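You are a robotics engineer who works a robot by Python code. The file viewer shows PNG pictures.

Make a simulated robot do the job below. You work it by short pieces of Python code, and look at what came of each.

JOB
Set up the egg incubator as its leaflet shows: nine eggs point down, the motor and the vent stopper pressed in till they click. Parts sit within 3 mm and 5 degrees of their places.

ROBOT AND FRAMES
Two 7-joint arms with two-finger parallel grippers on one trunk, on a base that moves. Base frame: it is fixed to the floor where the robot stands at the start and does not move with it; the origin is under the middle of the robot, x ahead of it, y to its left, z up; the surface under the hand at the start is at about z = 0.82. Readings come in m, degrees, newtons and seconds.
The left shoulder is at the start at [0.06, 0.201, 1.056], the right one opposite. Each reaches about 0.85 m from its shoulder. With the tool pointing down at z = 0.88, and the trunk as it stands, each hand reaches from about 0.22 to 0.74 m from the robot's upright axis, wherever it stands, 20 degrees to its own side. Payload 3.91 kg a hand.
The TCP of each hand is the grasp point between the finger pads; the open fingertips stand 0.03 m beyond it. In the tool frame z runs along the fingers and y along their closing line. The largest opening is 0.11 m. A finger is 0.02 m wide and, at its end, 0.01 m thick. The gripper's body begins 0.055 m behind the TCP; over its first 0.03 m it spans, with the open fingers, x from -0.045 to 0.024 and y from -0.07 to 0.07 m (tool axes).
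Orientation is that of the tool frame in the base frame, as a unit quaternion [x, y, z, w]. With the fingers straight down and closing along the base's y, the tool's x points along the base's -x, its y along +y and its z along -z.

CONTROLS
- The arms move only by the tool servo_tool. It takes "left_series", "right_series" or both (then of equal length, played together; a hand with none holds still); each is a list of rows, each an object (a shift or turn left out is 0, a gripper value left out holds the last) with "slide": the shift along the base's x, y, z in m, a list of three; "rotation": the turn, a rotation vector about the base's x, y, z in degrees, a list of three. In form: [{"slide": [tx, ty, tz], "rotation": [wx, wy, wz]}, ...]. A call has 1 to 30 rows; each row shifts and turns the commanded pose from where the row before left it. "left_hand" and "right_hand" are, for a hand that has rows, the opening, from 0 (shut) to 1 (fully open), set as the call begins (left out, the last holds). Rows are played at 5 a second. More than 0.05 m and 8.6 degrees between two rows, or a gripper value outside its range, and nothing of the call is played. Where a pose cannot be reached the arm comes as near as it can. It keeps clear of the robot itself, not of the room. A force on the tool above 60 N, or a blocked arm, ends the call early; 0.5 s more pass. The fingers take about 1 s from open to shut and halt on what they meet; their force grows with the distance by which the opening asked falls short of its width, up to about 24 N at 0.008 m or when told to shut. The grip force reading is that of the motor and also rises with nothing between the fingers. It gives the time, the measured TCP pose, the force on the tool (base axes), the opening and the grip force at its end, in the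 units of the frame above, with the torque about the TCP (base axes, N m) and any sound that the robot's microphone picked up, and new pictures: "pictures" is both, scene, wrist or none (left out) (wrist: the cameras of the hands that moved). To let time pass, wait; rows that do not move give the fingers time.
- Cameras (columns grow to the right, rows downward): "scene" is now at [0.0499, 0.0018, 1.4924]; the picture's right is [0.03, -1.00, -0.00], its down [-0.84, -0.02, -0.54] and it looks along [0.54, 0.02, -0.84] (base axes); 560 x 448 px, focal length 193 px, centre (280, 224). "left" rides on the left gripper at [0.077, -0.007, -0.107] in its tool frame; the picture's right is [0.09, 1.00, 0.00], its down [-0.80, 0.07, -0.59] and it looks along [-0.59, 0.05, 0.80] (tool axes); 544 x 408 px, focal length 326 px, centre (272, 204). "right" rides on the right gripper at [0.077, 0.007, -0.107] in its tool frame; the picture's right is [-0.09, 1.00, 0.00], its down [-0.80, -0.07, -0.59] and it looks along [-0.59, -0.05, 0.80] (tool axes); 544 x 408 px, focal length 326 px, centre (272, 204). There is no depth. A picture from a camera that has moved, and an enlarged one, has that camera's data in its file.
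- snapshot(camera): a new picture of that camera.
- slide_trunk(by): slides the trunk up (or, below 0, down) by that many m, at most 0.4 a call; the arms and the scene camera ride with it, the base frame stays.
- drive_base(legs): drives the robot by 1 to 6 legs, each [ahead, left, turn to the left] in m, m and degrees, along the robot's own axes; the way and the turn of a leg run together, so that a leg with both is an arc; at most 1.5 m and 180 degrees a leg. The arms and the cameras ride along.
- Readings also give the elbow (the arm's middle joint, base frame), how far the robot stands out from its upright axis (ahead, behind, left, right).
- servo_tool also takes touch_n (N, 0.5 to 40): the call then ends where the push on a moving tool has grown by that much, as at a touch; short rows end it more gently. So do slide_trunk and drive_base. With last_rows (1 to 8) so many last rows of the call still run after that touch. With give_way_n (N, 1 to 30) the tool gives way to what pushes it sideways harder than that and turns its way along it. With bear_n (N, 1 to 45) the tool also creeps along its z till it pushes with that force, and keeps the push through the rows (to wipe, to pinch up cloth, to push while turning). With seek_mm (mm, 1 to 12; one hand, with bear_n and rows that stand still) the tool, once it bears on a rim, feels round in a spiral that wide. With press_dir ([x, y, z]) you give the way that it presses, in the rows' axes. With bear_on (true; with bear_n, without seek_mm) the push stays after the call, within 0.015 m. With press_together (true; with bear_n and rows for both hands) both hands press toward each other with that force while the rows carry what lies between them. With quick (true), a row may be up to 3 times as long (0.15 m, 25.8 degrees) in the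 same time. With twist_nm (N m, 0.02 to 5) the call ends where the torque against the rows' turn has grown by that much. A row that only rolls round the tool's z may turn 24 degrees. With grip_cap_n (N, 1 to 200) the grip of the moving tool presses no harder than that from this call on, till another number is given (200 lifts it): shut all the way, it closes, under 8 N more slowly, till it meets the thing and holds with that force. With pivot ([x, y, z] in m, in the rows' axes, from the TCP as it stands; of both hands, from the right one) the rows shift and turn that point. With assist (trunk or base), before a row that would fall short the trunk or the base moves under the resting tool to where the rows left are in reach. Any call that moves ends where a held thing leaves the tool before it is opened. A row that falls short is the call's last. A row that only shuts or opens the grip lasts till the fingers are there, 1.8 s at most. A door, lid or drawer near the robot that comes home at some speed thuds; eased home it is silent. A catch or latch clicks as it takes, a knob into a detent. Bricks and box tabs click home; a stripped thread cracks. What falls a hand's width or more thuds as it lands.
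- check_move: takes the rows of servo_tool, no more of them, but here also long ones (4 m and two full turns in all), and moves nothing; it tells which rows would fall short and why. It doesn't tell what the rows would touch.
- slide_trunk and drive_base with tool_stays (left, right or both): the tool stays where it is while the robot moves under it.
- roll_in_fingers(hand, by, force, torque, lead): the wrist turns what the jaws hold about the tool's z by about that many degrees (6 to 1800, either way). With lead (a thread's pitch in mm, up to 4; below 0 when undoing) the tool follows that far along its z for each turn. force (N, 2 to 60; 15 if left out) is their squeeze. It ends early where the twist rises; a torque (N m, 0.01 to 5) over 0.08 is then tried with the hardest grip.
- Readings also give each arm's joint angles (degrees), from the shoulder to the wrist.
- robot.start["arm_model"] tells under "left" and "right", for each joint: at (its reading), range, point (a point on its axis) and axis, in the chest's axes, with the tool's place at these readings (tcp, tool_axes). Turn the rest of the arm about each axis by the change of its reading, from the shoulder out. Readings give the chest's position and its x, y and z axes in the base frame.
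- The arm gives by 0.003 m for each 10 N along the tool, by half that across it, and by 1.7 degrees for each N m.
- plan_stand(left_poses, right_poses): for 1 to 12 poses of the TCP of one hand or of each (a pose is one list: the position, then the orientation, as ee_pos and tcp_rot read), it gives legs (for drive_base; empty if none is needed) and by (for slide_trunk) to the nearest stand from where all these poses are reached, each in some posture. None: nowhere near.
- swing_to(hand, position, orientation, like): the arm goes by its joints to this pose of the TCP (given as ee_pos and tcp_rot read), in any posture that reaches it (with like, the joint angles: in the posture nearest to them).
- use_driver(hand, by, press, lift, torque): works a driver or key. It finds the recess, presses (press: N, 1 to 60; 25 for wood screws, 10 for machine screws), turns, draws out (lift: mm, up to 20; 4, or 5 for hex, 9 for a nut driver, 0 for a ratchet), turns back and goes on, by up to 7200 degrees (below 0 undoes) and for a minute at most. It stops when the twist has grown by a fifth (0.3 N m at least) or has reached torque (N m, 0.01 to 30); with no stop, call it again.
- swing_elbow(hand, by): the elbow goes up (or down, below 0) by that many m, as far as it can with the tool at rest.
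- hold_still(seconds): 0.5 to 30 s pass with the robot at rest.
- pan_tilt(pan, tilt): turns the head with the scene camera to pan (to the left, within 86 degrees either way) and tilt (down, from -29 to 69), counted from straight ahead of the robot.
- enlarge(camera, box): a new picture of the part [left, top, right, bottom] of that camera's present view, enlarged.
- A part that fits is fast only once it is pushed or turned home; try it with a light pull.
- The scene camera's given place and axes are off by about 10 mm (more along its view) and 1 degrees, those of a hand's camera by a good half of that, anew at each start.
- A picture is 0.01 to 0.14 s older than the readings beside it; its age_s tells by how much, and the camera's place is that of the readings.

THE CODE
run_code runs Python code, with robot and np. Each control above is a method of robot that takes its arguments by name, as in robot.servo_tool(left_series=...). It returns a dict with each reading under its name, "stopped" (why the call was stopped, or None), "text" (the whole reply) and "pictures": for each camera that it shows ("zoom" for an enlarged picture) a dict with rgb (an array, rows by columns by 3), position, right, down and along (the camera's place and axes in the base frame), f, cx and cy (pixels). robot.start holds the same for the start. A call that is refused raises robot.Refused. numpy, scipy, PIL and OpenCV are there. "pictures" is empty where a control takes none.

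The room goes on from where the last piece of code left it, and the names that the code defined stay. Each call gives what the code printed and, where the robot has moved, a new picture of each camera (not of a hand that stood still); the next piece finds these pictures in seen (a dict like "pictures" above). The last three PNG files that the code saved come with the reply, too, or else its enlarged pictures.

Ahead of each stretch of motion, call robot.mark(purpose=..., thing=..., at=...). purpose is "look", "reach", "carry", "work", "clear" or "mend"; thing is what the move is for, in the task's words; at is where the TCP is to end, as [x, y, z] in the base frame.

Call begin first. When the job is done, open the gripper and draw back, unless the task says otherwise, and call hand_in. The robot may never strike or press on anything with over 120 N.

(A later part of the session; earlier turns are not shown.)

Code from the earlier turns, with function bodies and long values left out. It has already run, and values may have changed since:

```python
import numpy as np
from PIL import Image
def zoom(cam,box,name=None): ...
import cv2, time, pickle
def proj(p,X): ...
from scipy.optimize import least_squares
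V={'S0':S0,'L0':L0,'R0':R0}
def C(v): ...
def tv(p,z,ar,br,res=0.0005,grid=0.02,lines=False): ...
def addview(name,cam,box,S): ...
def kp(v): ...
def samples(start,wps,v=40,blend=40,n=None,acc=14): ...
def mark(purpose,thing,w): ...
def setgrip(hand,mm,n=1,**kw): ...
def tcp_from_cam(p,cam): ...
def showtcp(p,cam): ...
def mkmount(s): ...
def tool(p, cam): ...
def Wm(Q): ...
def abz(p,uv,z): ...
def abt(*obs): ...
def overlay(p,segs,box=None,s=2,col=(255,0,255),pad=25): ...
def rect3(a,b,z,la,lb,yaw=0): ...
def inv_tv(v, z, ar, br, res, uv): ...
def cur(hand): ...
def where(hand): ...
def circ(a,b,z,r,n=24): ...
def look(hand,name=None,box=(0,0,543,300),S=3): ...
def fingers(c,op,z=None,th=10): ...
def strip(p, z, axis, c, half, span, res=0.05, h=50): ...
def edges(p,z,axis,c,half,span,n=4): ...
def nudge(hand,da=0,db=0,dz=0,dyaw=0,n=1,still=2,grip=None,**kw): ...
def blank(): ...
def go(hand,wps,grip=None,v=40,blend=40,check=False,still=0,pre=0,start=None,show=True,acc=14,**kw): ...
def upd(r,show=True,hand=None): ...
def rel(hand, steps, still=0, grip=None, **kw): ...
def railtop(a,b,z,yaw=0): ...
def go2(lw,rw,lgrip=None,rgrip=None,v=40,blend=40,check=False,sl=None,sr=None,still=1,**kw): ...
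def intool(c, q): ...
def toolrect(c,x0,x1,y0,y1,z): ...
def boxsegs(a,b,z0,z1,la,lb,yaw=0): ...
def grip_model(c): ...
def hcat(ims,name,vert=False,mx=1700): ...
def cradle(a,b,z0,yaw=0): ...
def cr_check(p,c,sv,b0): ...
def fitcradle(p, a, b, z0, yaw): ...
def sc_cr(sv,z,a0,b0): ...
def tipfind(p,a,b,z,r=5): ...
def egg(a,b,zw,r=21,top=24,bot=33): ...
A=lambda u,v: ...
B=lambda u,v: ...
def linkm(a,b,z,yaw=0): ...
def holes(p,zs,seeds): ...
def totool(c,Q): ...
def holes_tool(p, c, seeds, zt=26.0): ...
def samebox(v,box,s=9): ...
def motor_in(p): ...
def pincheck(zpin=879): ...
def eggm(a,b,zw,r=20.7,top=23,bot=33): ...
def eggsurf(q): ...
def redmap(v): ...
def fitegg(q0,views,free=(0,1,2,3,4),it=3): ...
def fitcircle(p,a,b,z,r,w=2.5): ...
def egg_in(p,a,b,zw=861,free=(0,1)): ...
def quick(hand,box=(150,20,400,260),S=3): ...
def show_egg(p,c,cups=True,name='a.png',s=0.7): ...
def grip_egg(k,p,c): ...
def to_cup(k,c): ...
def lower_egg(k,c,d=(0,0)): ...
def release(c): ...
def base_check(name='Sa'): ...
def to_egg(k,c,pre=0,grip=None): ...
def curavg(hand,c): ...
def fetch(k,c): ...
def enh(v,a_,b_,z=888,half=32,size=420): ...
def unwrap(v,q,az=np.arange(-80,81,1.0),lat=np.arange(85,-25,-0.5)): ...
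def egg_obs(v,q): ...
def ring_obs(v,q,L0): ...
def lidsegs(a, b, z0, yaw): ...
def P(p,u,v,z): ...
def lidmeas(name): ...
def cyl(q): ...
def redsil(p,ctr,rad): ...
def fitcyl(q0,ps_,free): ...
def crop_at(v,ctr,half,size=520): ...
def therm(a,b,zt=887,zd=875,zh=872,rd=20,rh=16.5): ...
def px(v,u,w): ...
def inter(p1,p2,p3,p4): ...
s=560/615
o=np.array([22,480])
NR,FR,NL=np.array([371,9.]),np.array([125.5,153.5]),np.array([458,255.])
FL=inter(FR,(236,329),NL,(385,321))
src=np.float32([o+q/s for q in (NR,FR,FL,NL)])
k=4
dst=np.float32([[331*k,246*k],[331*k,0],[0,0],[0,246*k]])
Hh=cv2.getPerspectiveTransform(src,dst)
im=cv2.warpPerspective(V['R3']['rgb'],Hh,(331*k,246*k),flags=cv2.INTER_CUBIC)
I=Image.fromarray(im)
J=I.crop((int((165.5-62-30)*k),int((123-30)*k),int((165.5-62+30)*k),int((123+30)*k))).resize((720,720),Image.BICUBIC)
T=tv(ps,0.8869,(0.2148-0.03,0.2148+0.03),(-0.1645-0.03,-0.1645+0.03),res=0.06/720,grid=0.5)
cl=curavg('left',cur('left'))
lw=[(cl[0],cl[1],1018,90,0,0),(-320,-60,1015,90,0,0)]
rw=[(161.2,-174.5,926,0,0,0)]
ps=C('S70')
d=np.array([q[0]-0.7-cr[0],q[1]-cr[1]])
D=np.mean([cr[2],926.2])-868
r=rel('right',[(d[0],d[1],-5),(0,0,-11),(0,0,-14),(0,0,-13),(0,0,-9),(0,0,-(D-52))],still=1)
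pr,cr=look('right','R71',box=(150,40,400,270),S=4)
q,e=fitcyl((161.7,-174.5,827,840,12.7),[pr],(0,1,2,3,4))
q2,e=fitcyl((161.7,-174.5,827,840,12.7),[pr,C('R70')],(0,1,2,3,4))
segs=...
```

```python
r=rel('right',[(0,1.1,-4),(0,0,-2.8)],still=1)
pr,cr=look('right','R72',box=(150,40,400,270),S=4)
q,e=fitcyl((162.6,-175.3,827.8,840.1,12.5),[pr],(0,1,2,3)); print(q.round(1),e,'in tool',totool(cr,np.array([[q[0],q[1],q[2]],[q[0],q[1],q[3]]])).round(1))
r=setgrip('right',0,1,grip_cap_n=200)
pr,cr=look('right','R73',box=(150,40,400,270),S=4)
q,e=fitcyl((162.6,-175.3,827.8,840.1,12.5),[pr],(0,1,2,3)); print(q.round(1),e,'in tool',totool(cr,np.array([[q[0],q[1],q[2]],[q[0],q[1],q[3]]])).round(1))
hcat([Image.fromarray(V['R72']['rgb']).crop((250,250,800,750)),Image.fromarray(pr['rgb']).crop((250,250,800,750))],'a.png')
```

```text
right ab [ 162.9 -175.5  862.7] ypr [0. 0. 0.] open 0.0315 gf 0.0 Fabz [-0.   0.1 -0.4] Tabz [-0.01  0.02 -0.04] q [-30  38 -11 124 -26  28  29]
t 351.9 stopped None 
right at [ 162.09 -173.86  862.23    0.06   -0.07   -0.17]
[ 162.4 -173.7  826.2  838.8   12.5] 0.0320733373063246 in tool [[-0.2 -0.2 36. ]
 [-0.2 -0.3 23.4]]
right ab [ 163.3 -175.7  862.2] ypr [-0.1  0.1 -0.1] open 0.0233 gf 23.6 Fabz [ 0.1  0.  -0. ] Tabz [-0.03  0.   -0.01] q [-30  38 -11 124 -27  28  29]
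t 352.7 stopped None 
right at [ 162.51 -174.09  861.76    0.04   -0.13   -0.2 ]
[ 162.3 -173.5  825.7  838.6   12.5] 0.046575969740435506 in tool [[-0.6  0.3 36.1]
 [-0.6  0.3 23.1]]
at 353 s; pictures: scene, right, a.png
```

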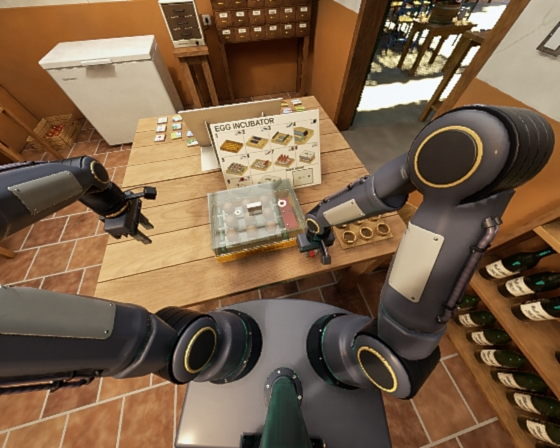

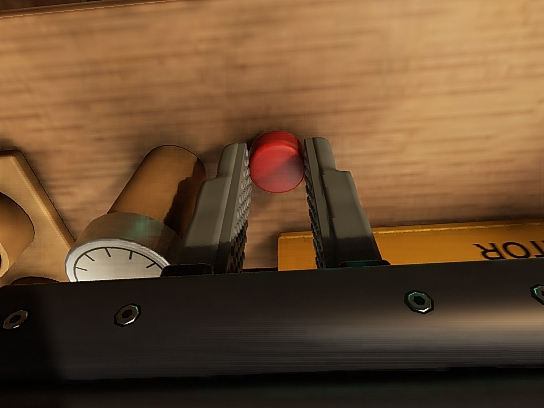

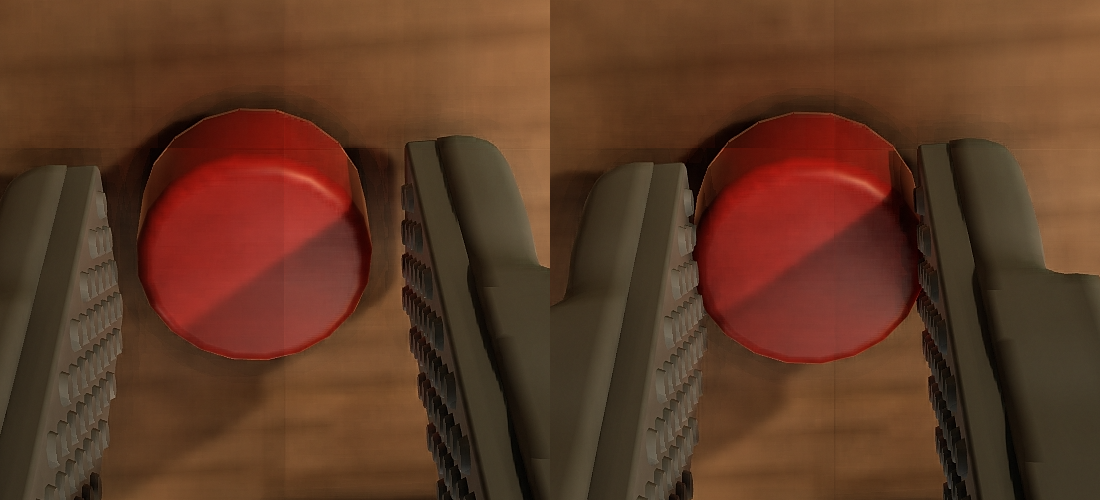

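```python
mark('carry','vent stopper',(99.5,0.6,968))
r=rel('right',[(0,0,2),(0,0,3)],still=2); print(r.get('heard'))
pr,cr=look('right','R74',box=(150,40,400,270),S=4)
def stop_in(pr,cr):
    c0=intool(cr,[(0,0,23.1)])[0]; q,e=fitcyl((c0[0],c0[1],c0[2]-13,c0[2],12.5),[pr],(0,1,2,3)); t=totool(cr,np.array([[q[0],q[1],q[2]],[q[0],q[1],q[3]]])); print('stopper',q.round(1),round(e,2),'in tool',t.round(1).tolist()); return q
stop_in(pr,cr)
ps=C('S70')
uvv=proj(ps,Wm((99.5,0.6,933)))[0]; print(uvv)
hcat([Image.fromarray(V['R73']['rgb']).crop((250,250,800,750)),Image.fromarray(pr['rgb']).crop((250,250,800,750))],'a.png')
hcat([tv(ps,0.9325,(0.075,0.125),(-0.025,0.025),res=0.0001,grid=0.005),tv(ps,0.9325,(-0.087,-0.037),(-0.025,0.025),res=0.0001,grid=0.005)],'b.png')
```

```text
right ab [ 160.8 -174.   867.2] ypr [-0.1  0.1 -0.1] open 0.0233 gf 23.7 Fabz [-0.3 -0.2 -0.3] Tabz [ 0.02 -0.03  0.01] q [-30  37 -10 124 -26  30  29]
t 353.6 stopped None 
None
right at [ 161.61 -174.77  867.17   -0.06   -0.04   -0.24]
stopper [ 161.5 -173.9  830.5  843.7   12.5] 0.07 in tool [[-0.9, 0.3, 36.6], [-0.9, 0.3, 23.5]]
[492.8061 196.981 ]
at 354 s; pictures: scene, right, a.png, b.png
```

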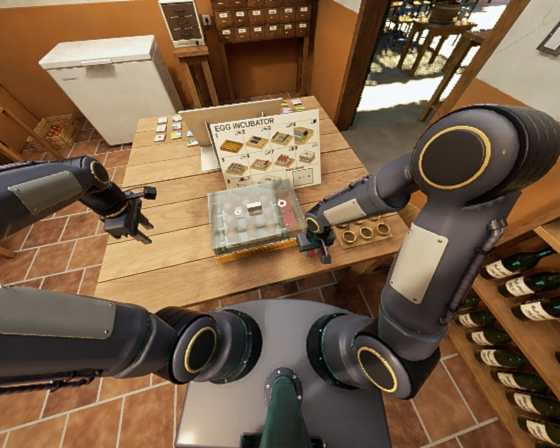

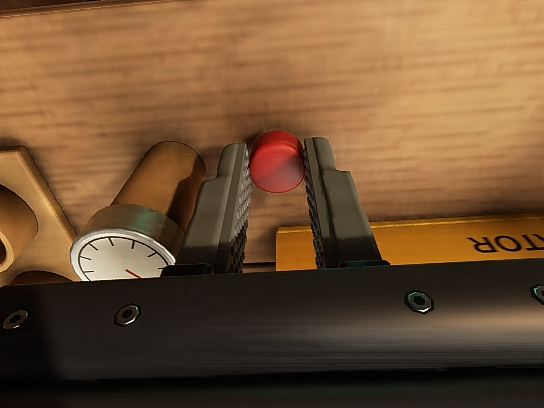

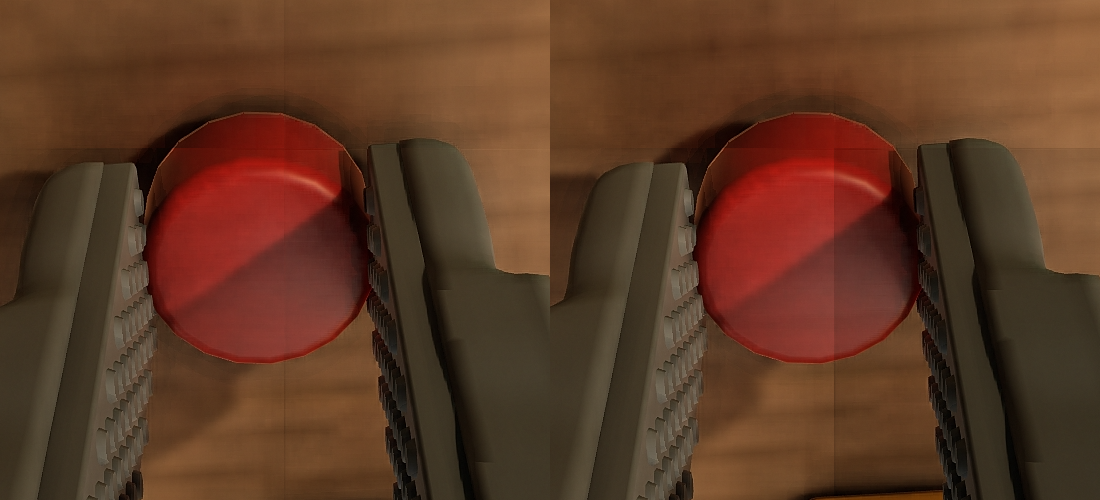

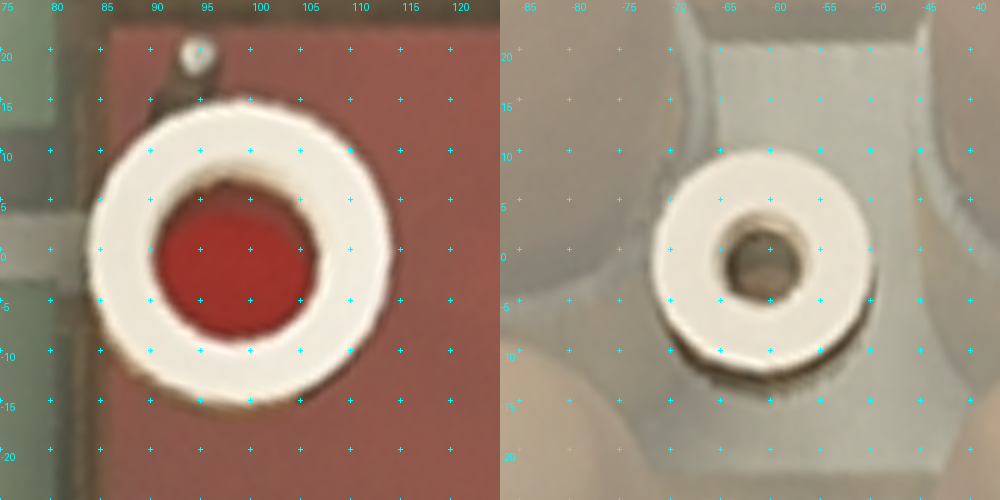

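```python
cr=curavg('right',cr)
wps=[(cr[0],cr[1]-1,1004,0,0,0),(99.2,-0.3,1004,0,0,0),(99.2,-0.3,996,0,0,0)]
print(samples(cr,wps,30,22,acc=7)[:,:3].round(0))
r=go('right',wps,v=30,blend=22,acc=7,start=cr,still=1); print(r.get('heard'))
pr,cr=look('right','R75',box=(190,50,370,220),S=5)
q=stop_in(pr,cr)
segs=[circ(99,0,932,15.2),circ(99,0,932,8.7)]
hcat([overlay(pr,segs,box=(0,0,900,850),s=1)],'a.png')
hcat([tv(pr,0.932,(0.075,0.125),(-0.025,0.025),res=0.00006,grid=0.005)],'b.png')
```

```text
[[ 161. -174.  872.]
 [ 161. -175.  883.]
 [ 161. -175.  902.]
 [ 161. -175.  927.]
 [ 161. -175.  956.]
 [ 161. -175.  985.]
 [ 155. -158. 1004.]
 [ 145. -131. 1004.]
 [ 136. -104. 1004.]
 [ 126.  -76. 1004.]
 [ 116.  -49. 1004.]
 [ 108.  -26. 1004.]
 [ 102.   -9. 1004.]
 [  99.   -0. 1000.]
 [  99.   -0.  996.]]
right ab [101.    1.4 995.1] ypr [0.  0.4 0.2] open 0.0233 gf 24.8 Fabz [-0.4  0.3  0.6] Tabz [0.06 0.03 0.01] q [-32  46  -3  77 -16  68  21]
t 357.0 stopped None 
None
right at [100.59   1.04 995.01   0.06  -0.2    0.26]
stopper [100.6   6.2 929.9 965.3  12.5] 0.25 in tool [[-5.4, -0.3, 65.1], [-5.2, -0.1, 29.7]]
at 357 s; pictures: scene, right, a.png, b.png
```

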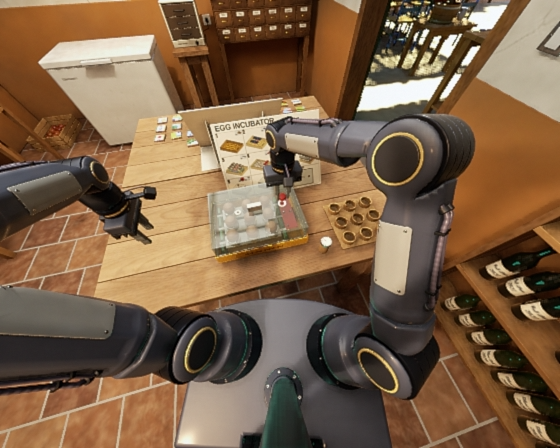

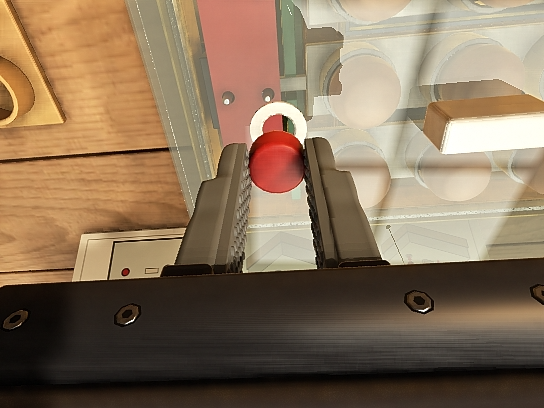

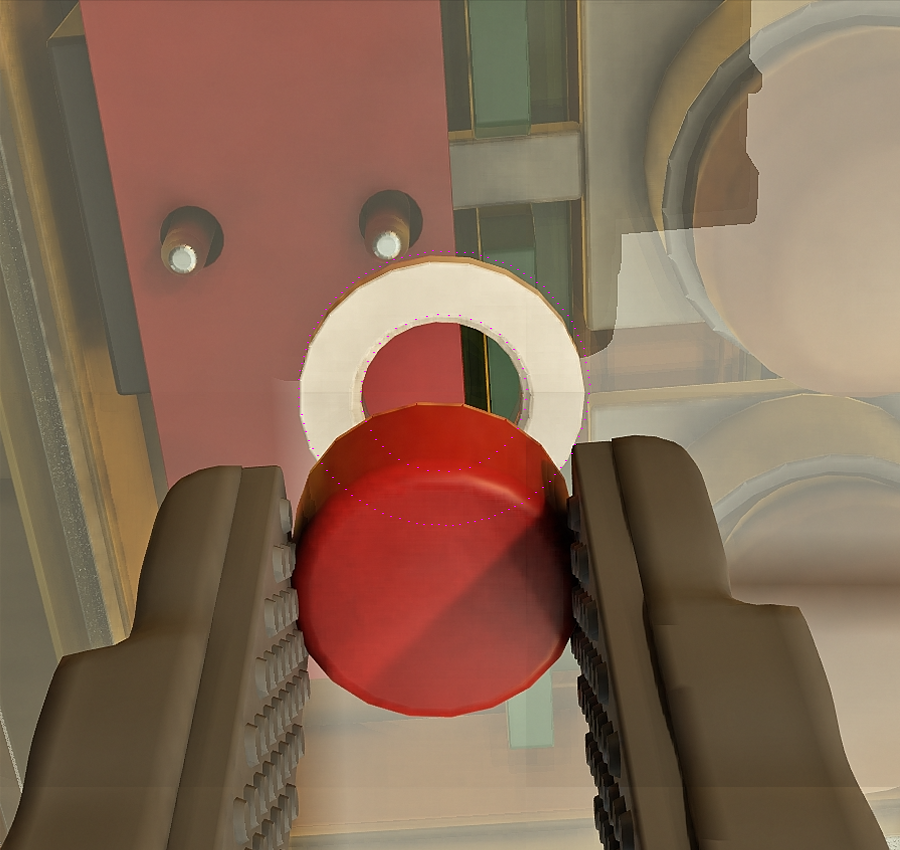

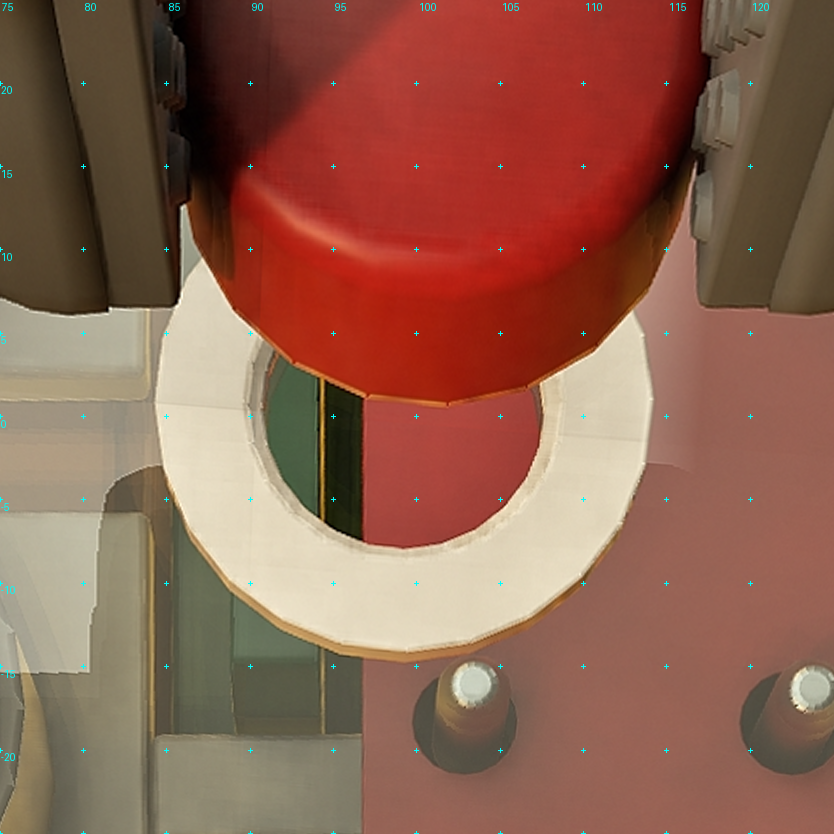

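```python
tip=intool(cr,[(-0.7,0.3,45)])[0]; d=np.array([99.25,0.95])-tip[:2]; print(tip.round(1),d.round(1))
r=rel('right',[(d[0]*0.8,d[1]*0.8,-4),(0,0,-5),(0,0,-4),(0,0,-3),(0,0,-2),(0,0,-2),(0,0,-2),(0,0,-2),(0,0,-2),(0,0,-1.5),(0,0,-1.5),(0,0,-1)],touch_n=3); print(r.get('heard'))
pr,cr=look('right','R76',box=(190,50,370,220),S=5)
hcat([tv(pr,0.932,(0.075,0.125),(-0.025,0.025),res=0.00006,grid=0.005),Image.fromarray(pr['rgb'])],'a.png')
z=zoom('scene',[268,185,298,215]); hcat([Image.fromarray(z['rgb'])],'b.png')
```

```text
[100.1   1.6 950. ] [-0.8 -0.6]
right ab [100.3  -0.2 969.2] ypr [-0.1  0.3 -0. ] open 0.0233 gf 23.8 Fabz [ 0.4  0.1 -1.1] Tabz [ 0.   -0.16 -0.01] q [-32  48  -4  79 -16  64  22]
t 359.7 stopped stopped in row 11 (right hand): the force on the tool changed by as much as was asked; the commanded pose now lies on the row's line, as far along as the tool got {'heard': 'snap'}
snap
right at [ 99.27   0.01 969.85  -0.02  -0.27  -0.07]
at 360 s; pictures: scene, right, a.png, b.png
```

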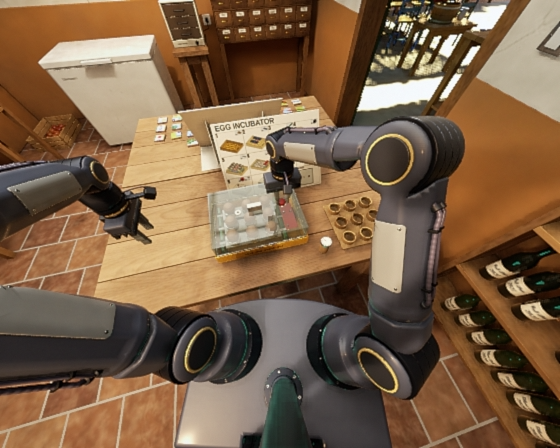

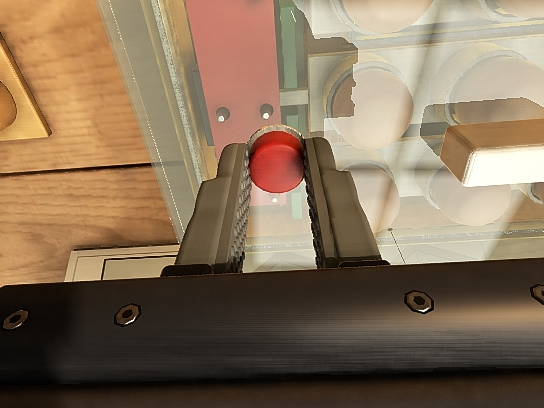

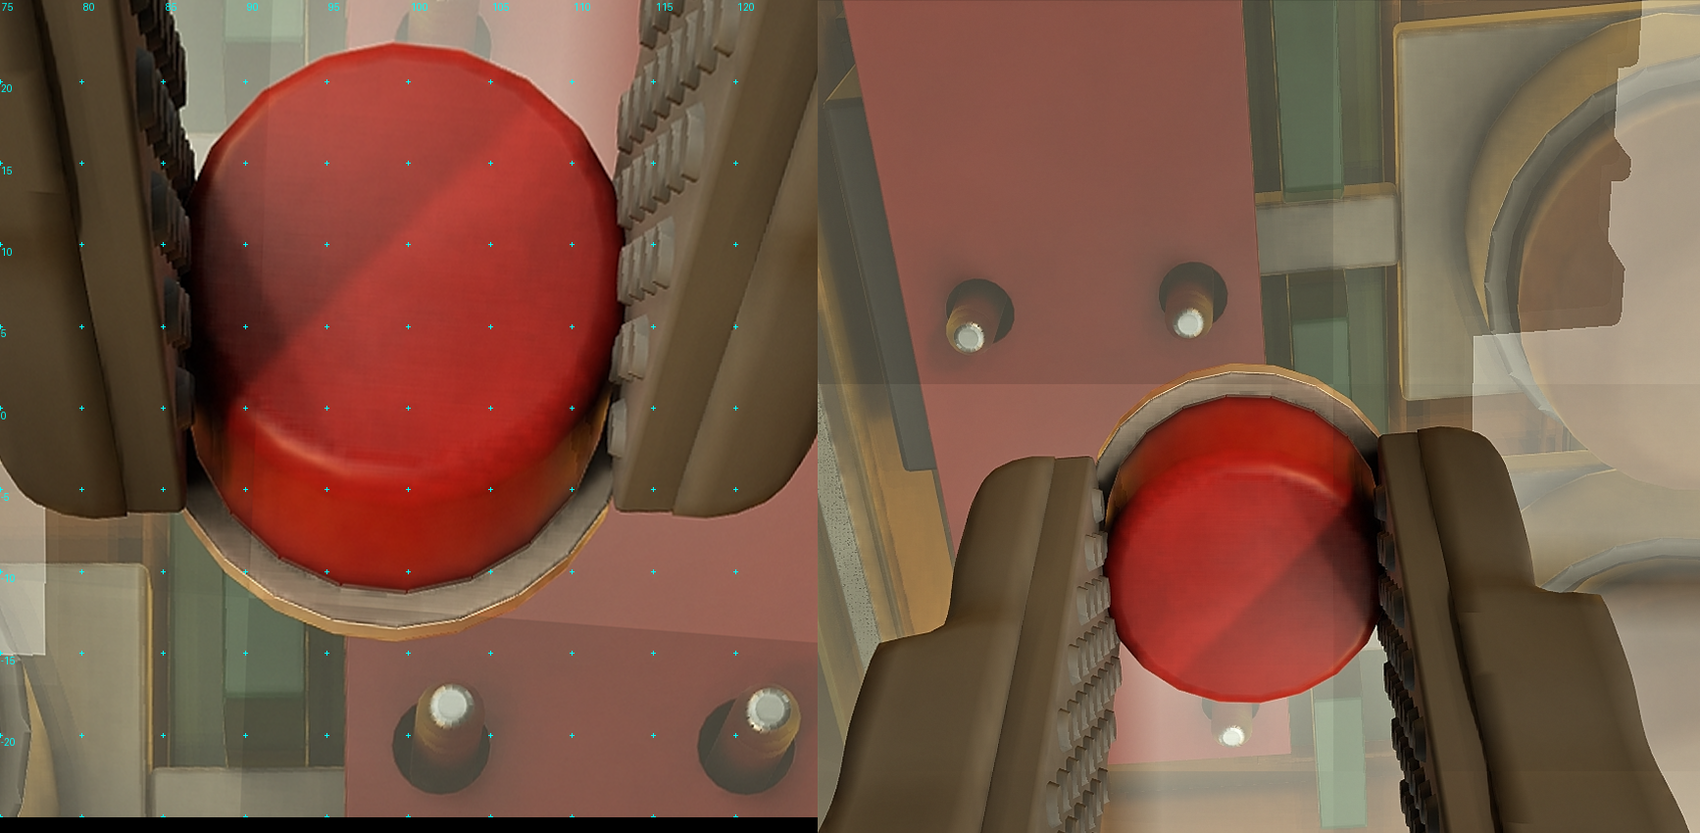

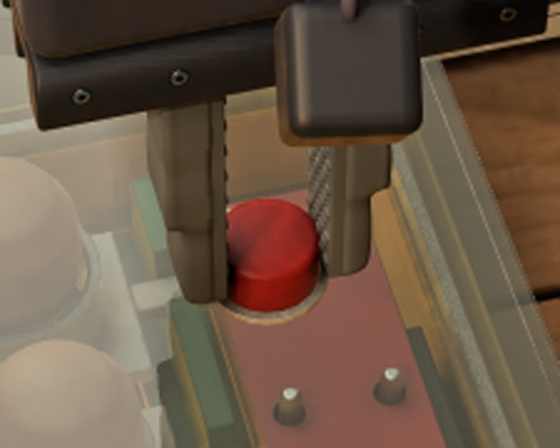

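```python
mark('work','vent stopper',(99.3,0.3,969))
r=rel('right',[(0,0,0.4),(0,0,0.4)],still=3); print(r.get('heard'))
pr,cr=look('right','R77',box=(190,50,370,220),S=5)
hcat([Image.fromarray(V['R76']['rgb']).crop((200,300,700,800)),Image.fromarray(pr['rgb']).crop((200,300,700,800))],'a.png')
```

```text
right ab [100.2  -0.2 969.5] ypr [-0.1  0.3 -0.2] open 0.0233 gf 24.0 Fabz [ 1.9 -0.8 -3.1] Tabz [-0.04 -0.14 -0.03] q [-32  48  -4  79 -16  64  22]
t 360.7 stopped None 
None
right at [ 99.17   0.   970.12  -0.03  -0.3   -0.12]
at 361 s; pictures: scene, a.png
```

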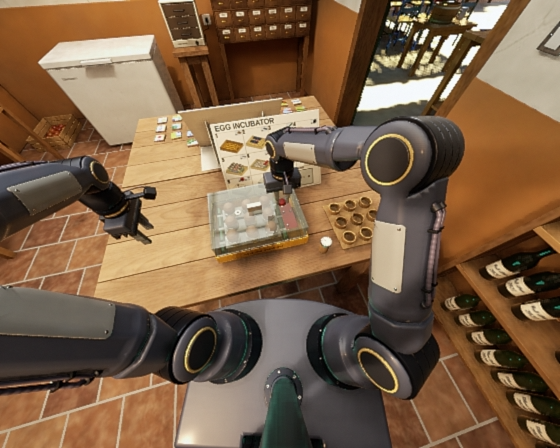

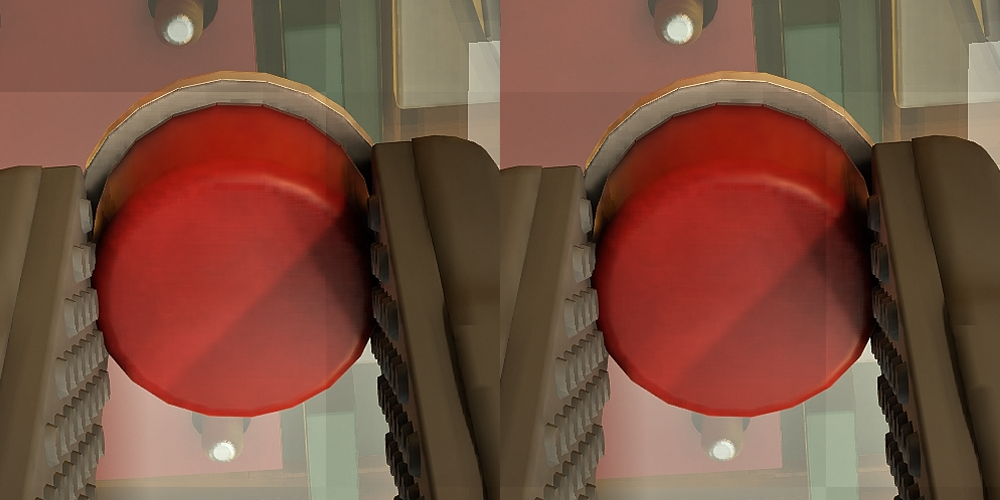

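```python
r=rel('right',[(0,0,-0.9),(0,0,-0.9)],still=2); print(r.get('heard'))
F=np.array(r.get('right_mean force')); print(F)
```

```text
right ab [100.3  -0.2 969.2] ypr [-0.1  0.3 -0. ] open 0.0233 gf 23.4 Fabz [ 2.6 -1.5  0.4] Tabz [-0.01 -0.11  0.  ] q [-32  48  -4  79 -16  64  22]
t 361.6 stopped None 
None
[-2.1  -2.12  0.35]
at 362 s; pictures: scene
```

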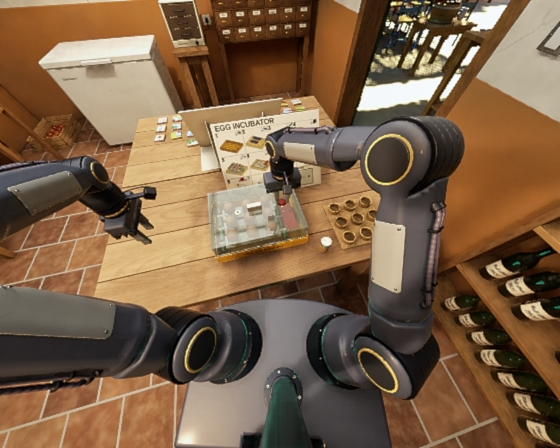

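```python
r=rel('right',[(0.6,-0.35,-0.6)],still=2); print(r.get('heard'))
mark('clear','vent stopper',(99.5,0,1000))
r=setgrip('right',0,2,grip_cap_n=7); print(r.get('heard'))
```

```text
right ab [100.3  -0.2 969.2] ypr [-0.1  0.2 -0. ] open 0.0233 gf 24.2 Fabz [ 1.4 -1.3  2.2] Tabz [-0.04 -0.08 -0.04] q [-32  48  -4  79 -16  64  22]
t 362.3 stopped None 
None
right ab [100.3  -0.2 969.2] ypr [-0.1  0.3 -0. ] open 0.0241 gf 8.5 Fabz [ 1.2 -1.5  2.9] Tabz [-0.07 -0.03 -0.01] q [-32  48  -4  79 -16  64  22]
t 363.0 stopped None 
None
at 363 s; pictures: scene
```

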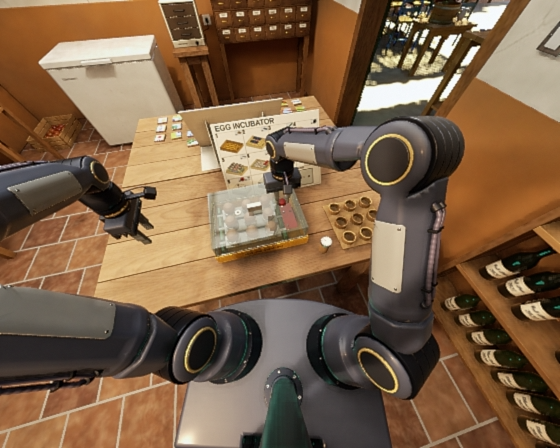

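```python
r=setgrip('right',52,1); print(r.get('heard'))
pr,cr=look('right','R78',box=(190,50,370,220),S=5); cr=curavg('right',cr)
tgt=(214.8,-164.8,930,90,0,0)
mark('reach','thermometer',(214.8,-164.8,907))
wps=[(cr[0],cr[1],1003,0,0,0),(214.8,-164.8,995,90,0,0),tgt]
print(samples(cr,wps,40,18,acc=9)[:,:4].round(0))
go('right',wps,v=40,blend=18,acc=9,start=cr,check=True)
hcat([Image.fromarray(V['R77']['rgb']).crop((200,300,700,800)),Image.fromarray(pr['rgb']).crop((200,300,700,800))],'a.png')
```

```text
right ab [ 99.7  -0.  969.1] ypr [-0.1  0.3 -0.2] open 0.0522 gf 0.0 Fabz [ 0.6 -0.3  1. ] Tabz [0.02 0.05 0.03] q [-32  48  -4  79 -16  64  22]
t 364.0 stopped None 
None
right at [ 99.25  -0.7  968.07   0.04  -0.33  -0.07]
[[ 100.   -0.  975.    0.]
 [ 100.   -1.  989.    0.]
 [ 105.   -8. 1001.    4.]
 [ 112.  -18. 1002.   10.]
 [ 121.  -31. 1002.   17.]
 [ 130.  -44. 1001.   24.]
 [ 139.  -56. 1000.   31.]
 [ 148.  -69. 1000.   38.]
 [ 157.  -82.  999.   45.]
 [ 166.  -95.  998.   52.]
 [ 174. -107.  998.   59.]
 [ 183. -120.  997.   65.]
 [ 192. -133.  997.   72.]
 [ 201. -145.  996.   79.]
 [ 210. -158.  993.   86.]
 [ 215. -165.  971.   90.]
 [ 215. -165.  949.   90.]
 [ 215. -165.  935.   90.]
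 [ 215. -165.  930.   90.]]
19 rows: every row is in reach
at 364 s; pictures: scene, right, a.png
```

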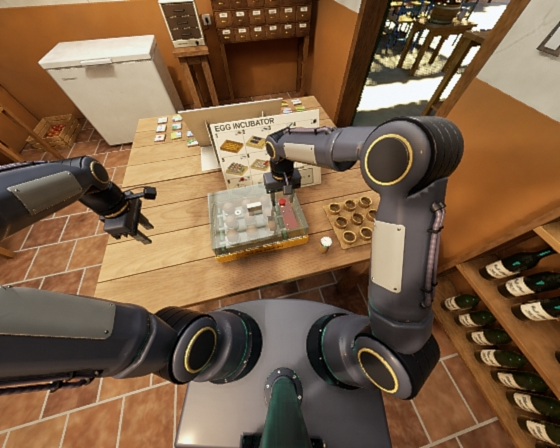

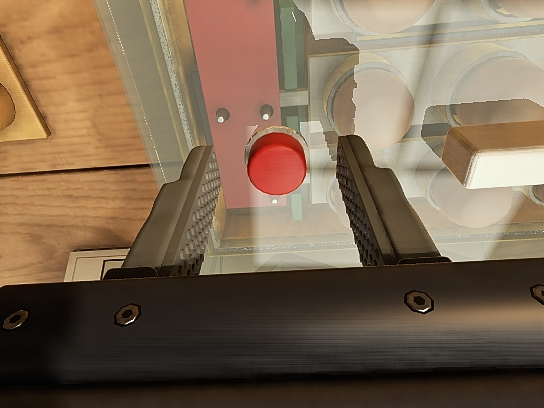

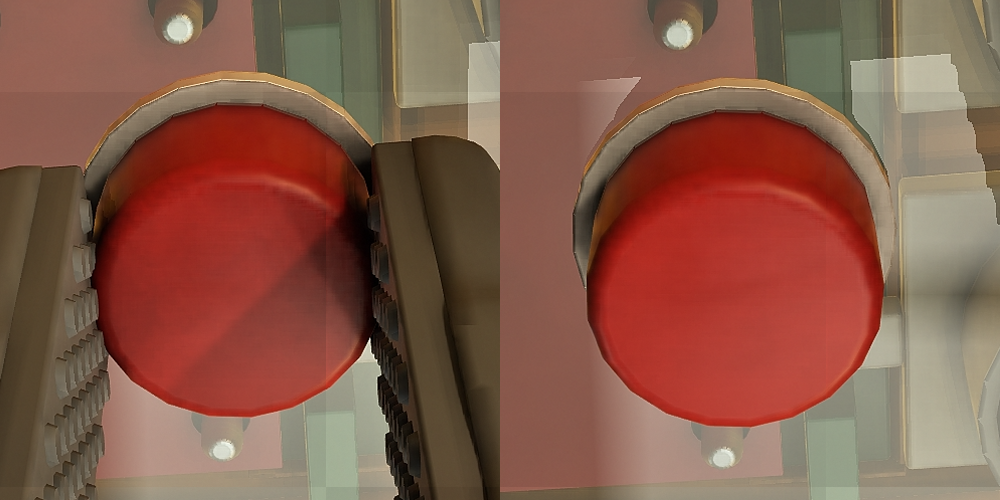

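```python
r=go('right',wps,v=40,blend=18,acc=9,start=cr,still=1); print(r.get('heard'))
pr,cr=look('right','R79',box=(170,60,390,260),S=4)
segs=therm(214.8,-164.8,886,874,rd=19.5,rh=15.5)+fingers(cr,52,880)
hcat([overlay(pr,segs,box=(0,0,880,800),s=1),tv(pr,0.8869,(0.190,0.240),(-0.190,-0.140),res=0.0000625,grid=0.005)],'a.png')
addview('S79','scene',[200,170,340,280],6); ps=C('S79'); print('motor pin',tipfind(ps,132.3,0.2,879,3))
hcat([Image.fromarray(ps['rgb']).resize((1260,990),Image.BICUBIC)],'b.png')
```

```text
right ab [ 216.9 -165.5  931.2] ypr [89.8 -0.5  0.2] open 0.0522 gf 0.1 Fabz [ 0.1 -0.4  0. ] Tabz [0.   0.03 0.01] q [ -7  24  10 120 -32  46 -65]
t 368.1 stopped None 
None
right at [ 216.54 -165.29  930.     89.71    0.54    0.21]
motor pin [132.1   0.1 879. ]
at 368 s; pictures: scene, right, a.png, b.png
```

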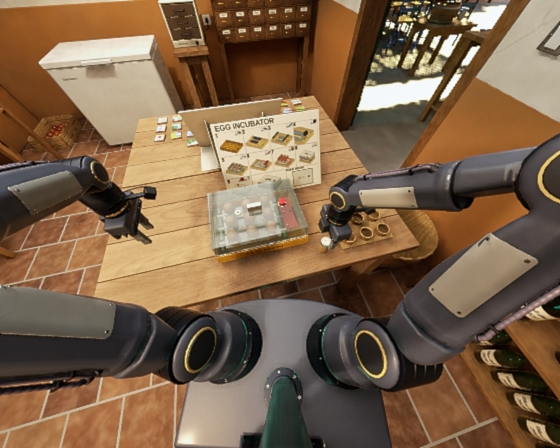

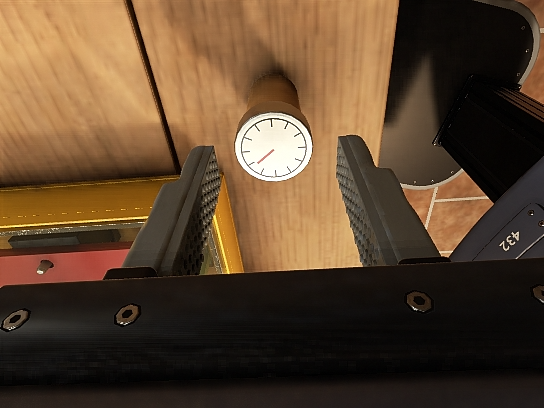

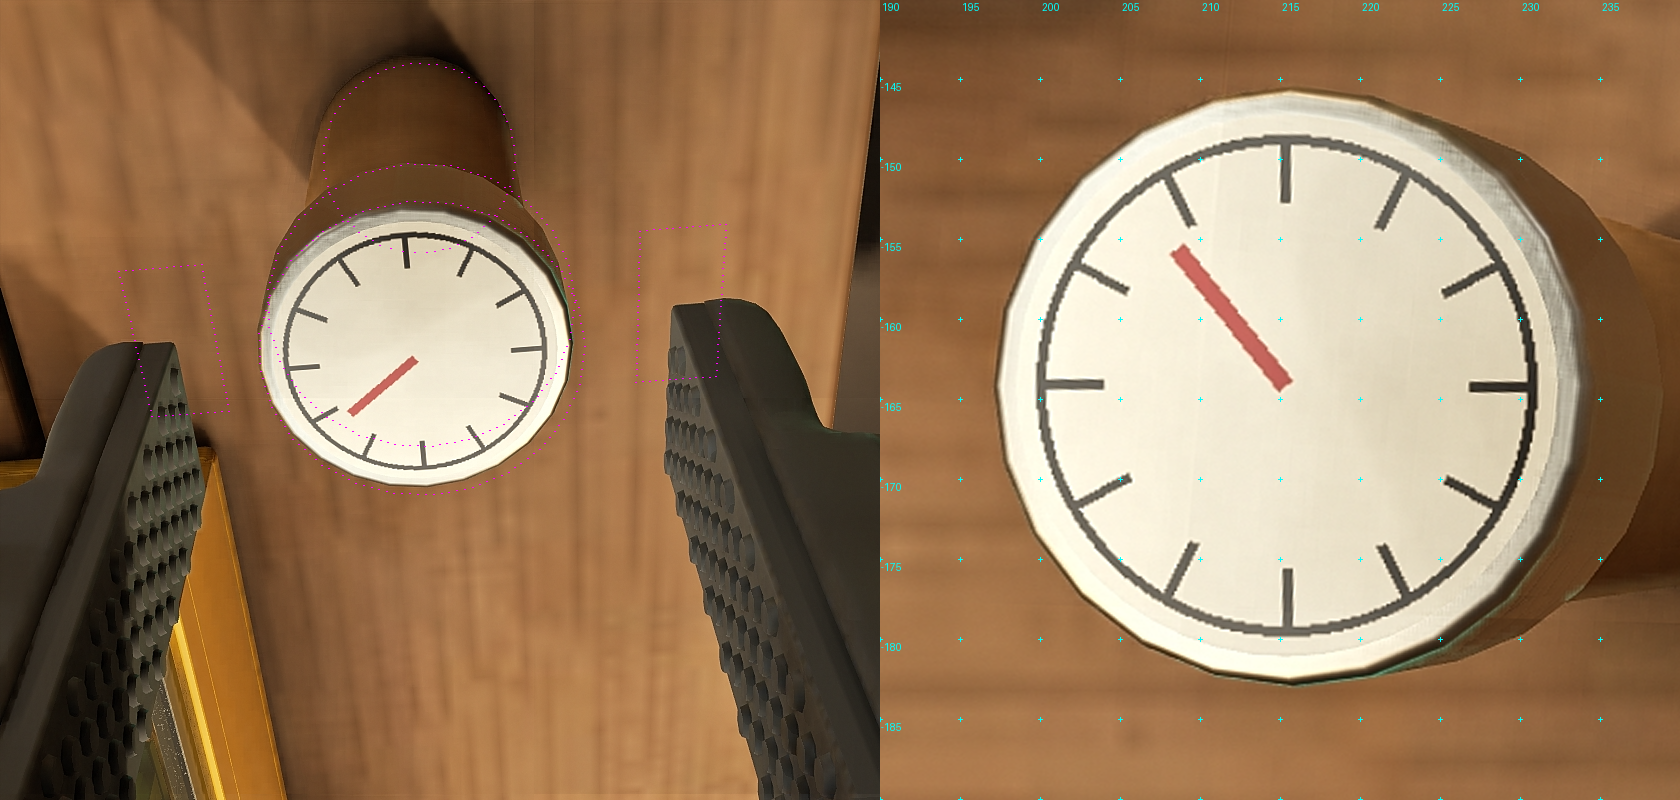

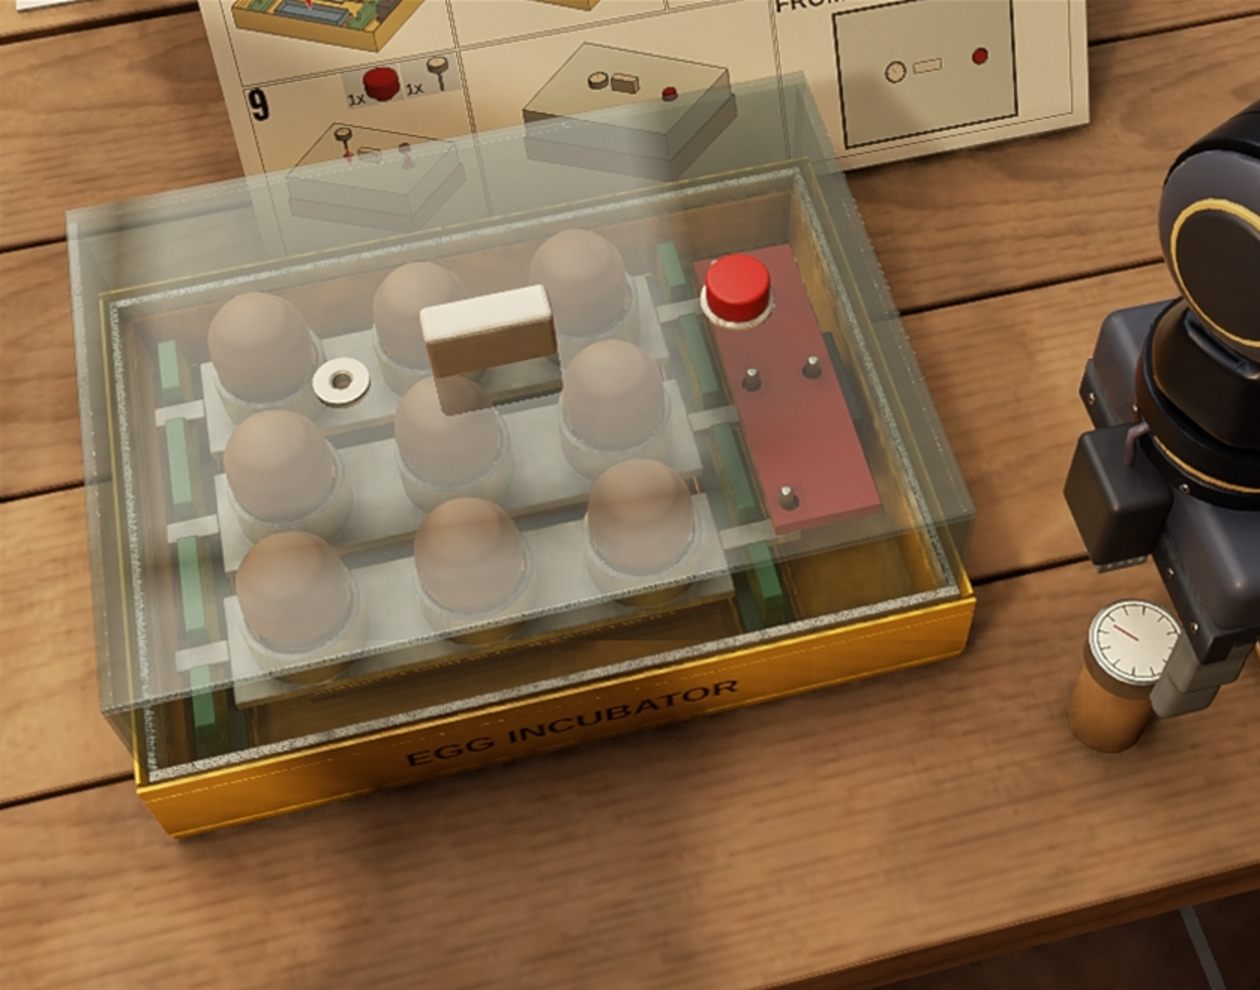

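```python
tgt=(215.5,-164.2,907.0,90,0,0)
st=cr.copy(); st[2]=930.5
r=go('right',[tgt],v=10,acc=5,start=st,still=1); print(r.get('heard'))
pr,cr=look('right','R80',box=(170,60,390,260),S=4)
def dial(pr,cr,z):
    # centre and radius of the black scale circle
    c0=intool(cr,[(0,0,cr[2]-z)])[0]; q=np.array([c0[0],c0[1],15.4])
    g=cv2.GaussianBlur(pr['rgb'].astype(np.float32).mean(2),(0,0),0.8)
    for it in range(3):
        pts=[]; t=np.arange(q[2]-1.6,q[2]+1.61,0.04) if it else np.arange(13,17.5,0.04)
        for x in np.radians(np.arange(7.5,360,7.5)):
            uv=proj(pr,Wm(np.c_[q[0]+t*np.cos(x),q[1]+t*np.sin(x),np.full(len(t),z)])).astype(np.float32)-0.5
            y=cv2.remap(g,uv[None,:,0],uv[None,:,1],cv2.INTER_CUBIC)[0]; k=y.argmin(); pts.append((q[0]+t[k]*np.cos(x),q[1]+t[k]*np.sin(x)))
        pts=np.array(pts); q=least_squares(lambda q:np.hypot(*(pts-q[:2]).T)-q[2],q,loss='cauchy',f_scale=0.15).x
    return q
print('R79',dial(C('R79'),tool(C('R79'),'right'),886.9).round(2)); q=dial(pr,cr,886.9); print('R80',q.round(2),totool(cr,np.array([[q[0],q[1],886.9]])).round(1))
hcat([Image.fromarray(pr['rgb']),tv(pr,0.8869,(0.190,0.240),(-0.190,-0.140),res=0.0000625,grid=0.005)],'a.png')
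```

```text
right ab [ 215.2 -164.5  905.9] ypr [90.3  0.1  0.1] open 0.0522 gf 0.1 Fabz [-0.5  0.1 -0.9] Tabz [ 0.03 -0.01 -0.02] q [ -8  28   8 121 -36  42 -62]
t 369.4 stopped None 
None
right at [ 215.22 -164.18  906.33   90.36    0.03   -0.  ]
R79 [ 215.43 -164.12   15.35]
R80 [ 215.4  -164.24   15.4 ] [[ 0.2  0.1 19.4]]
at 369 s; pictures: scene, right, a.png
```

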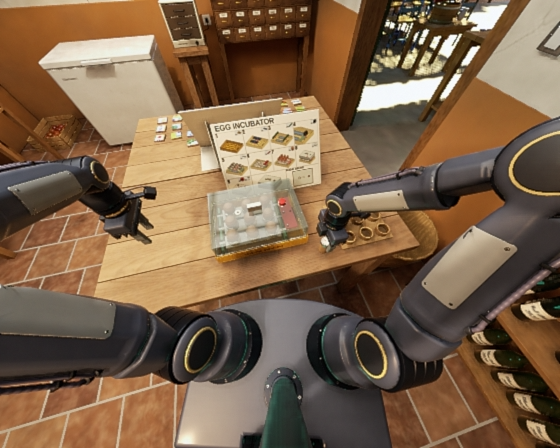

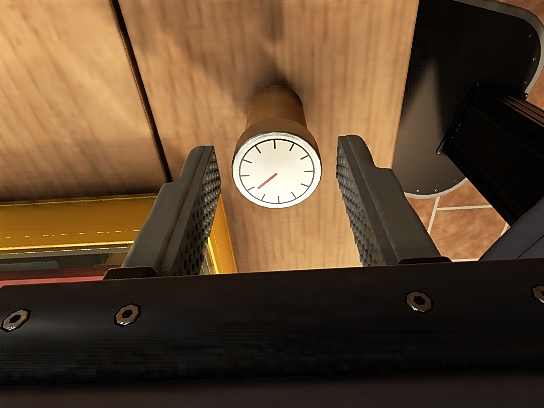

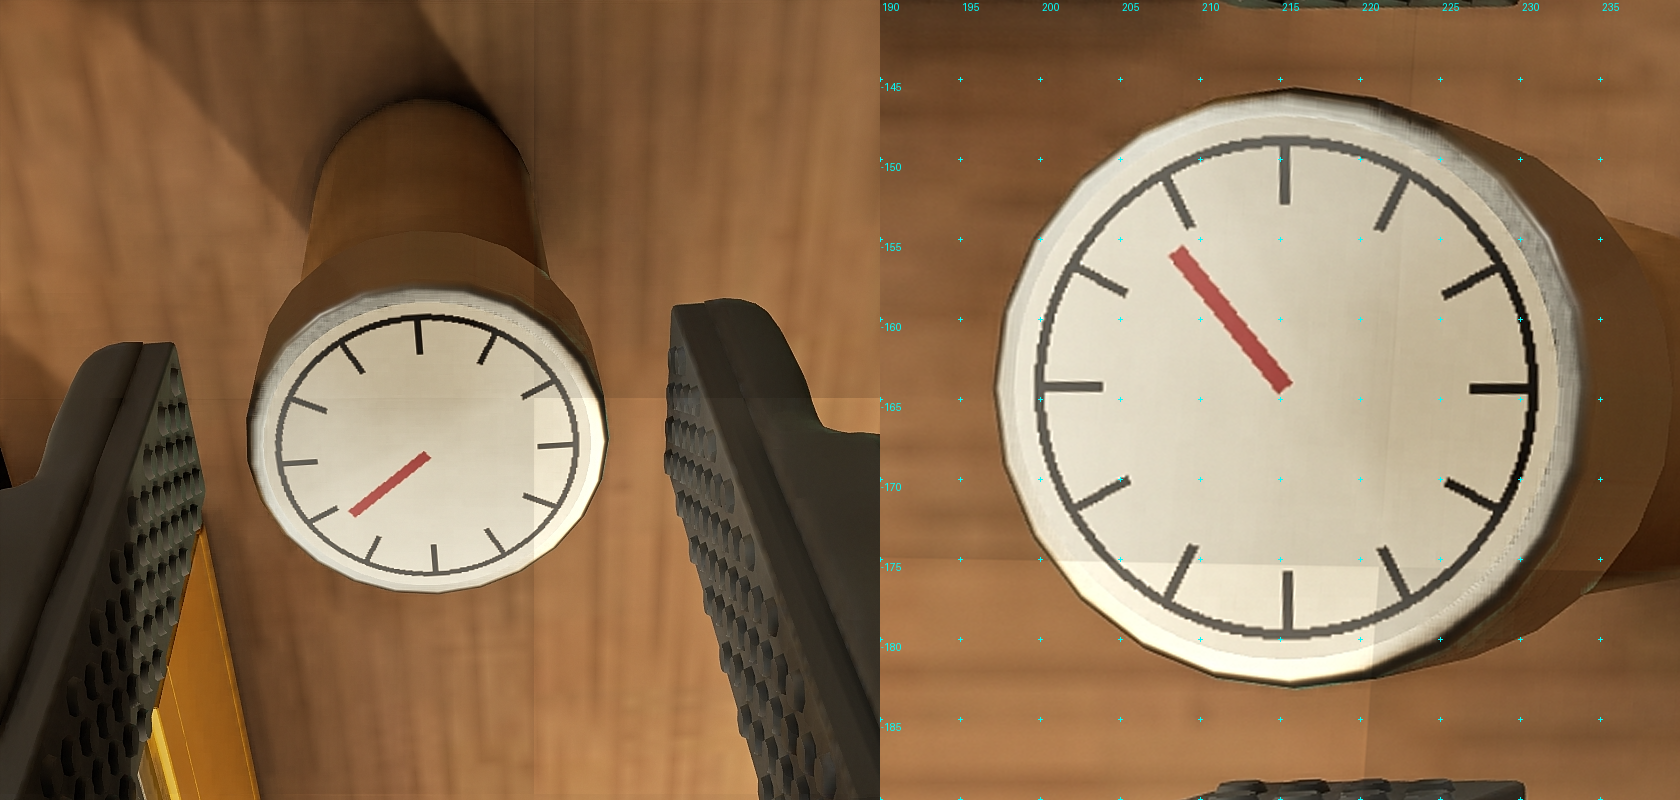

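```python
r=setgrip('right',0,1,grip_cap_n=16)
pr,cr=look('right','R81',box=(170,60,390,260),S=4); TPICK=cr.copy()
q=dial(pr,cr,886.9); print('dial',q.round(2),totool(cr,np.array([[q[0],q[1],886.9]])).round(1))
assert 0.033<r['right_opening']<0.040
mark('carry','thermometer',(-60.8,0.3,964))
r=rel('right',[(0,0,3),(0,0,7),(0,0,11),(0,0,14),(0,0,15),(0,0,14),(0,0,9),(0,0,3)],still=1); print(r.get('heard'))
pr,cr=look('right','R82',box=(170,20,390,260),S=4)
z=cr[2]-19.4; q=dial(pr,cr,z); print('dial',q.round(2),totool(cr,np.array([[q[0],q[1],z]])).round(1))
addview('S82','scene',[300,200,370,270],6); ps=C('S82')
hcat([Image.fromarray(pr['rgb']),Image.fromarray(ps['rgb']).resize((840,840),Image.BICUBIC)],'a.png')
```

```text
right ab [ 215.1 -164.2  906.3] ypr [90.4  0.2  0.3] open 0.0365 gf 13.8 Fabz [-0.3  0.1  0.1] Tabz [-0.04 -0.   -0.03] q [ -8  28   8 121 -36  42 -62]
t 370.8 stopped None 
right at [ 214.8  -163.82  907.04   90.3    -0.09    0.31]
dial [ 214.1  -164.07   15.56] [[-0.7  0.1 20.1]]
right ab [ 212.2 -164.5  982.5] ypr [90.4  0.   0.3] open 0.0365 gf 14.5 Fabz [-0.3  0.   0. ] Tabz [-0.01 -0.02 -0.02] q [ -8  19  12 116 -28  56 -68]
t 372.7 stopped None 
None
right at [ 212.26 -163.82  982.07   90.28   -0.07    0.34]
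dial [ 211.97 -164.06   15.45] [[-0.3  0.1 19.4]]
at 373 s; pictures: scene, right, a.png
```

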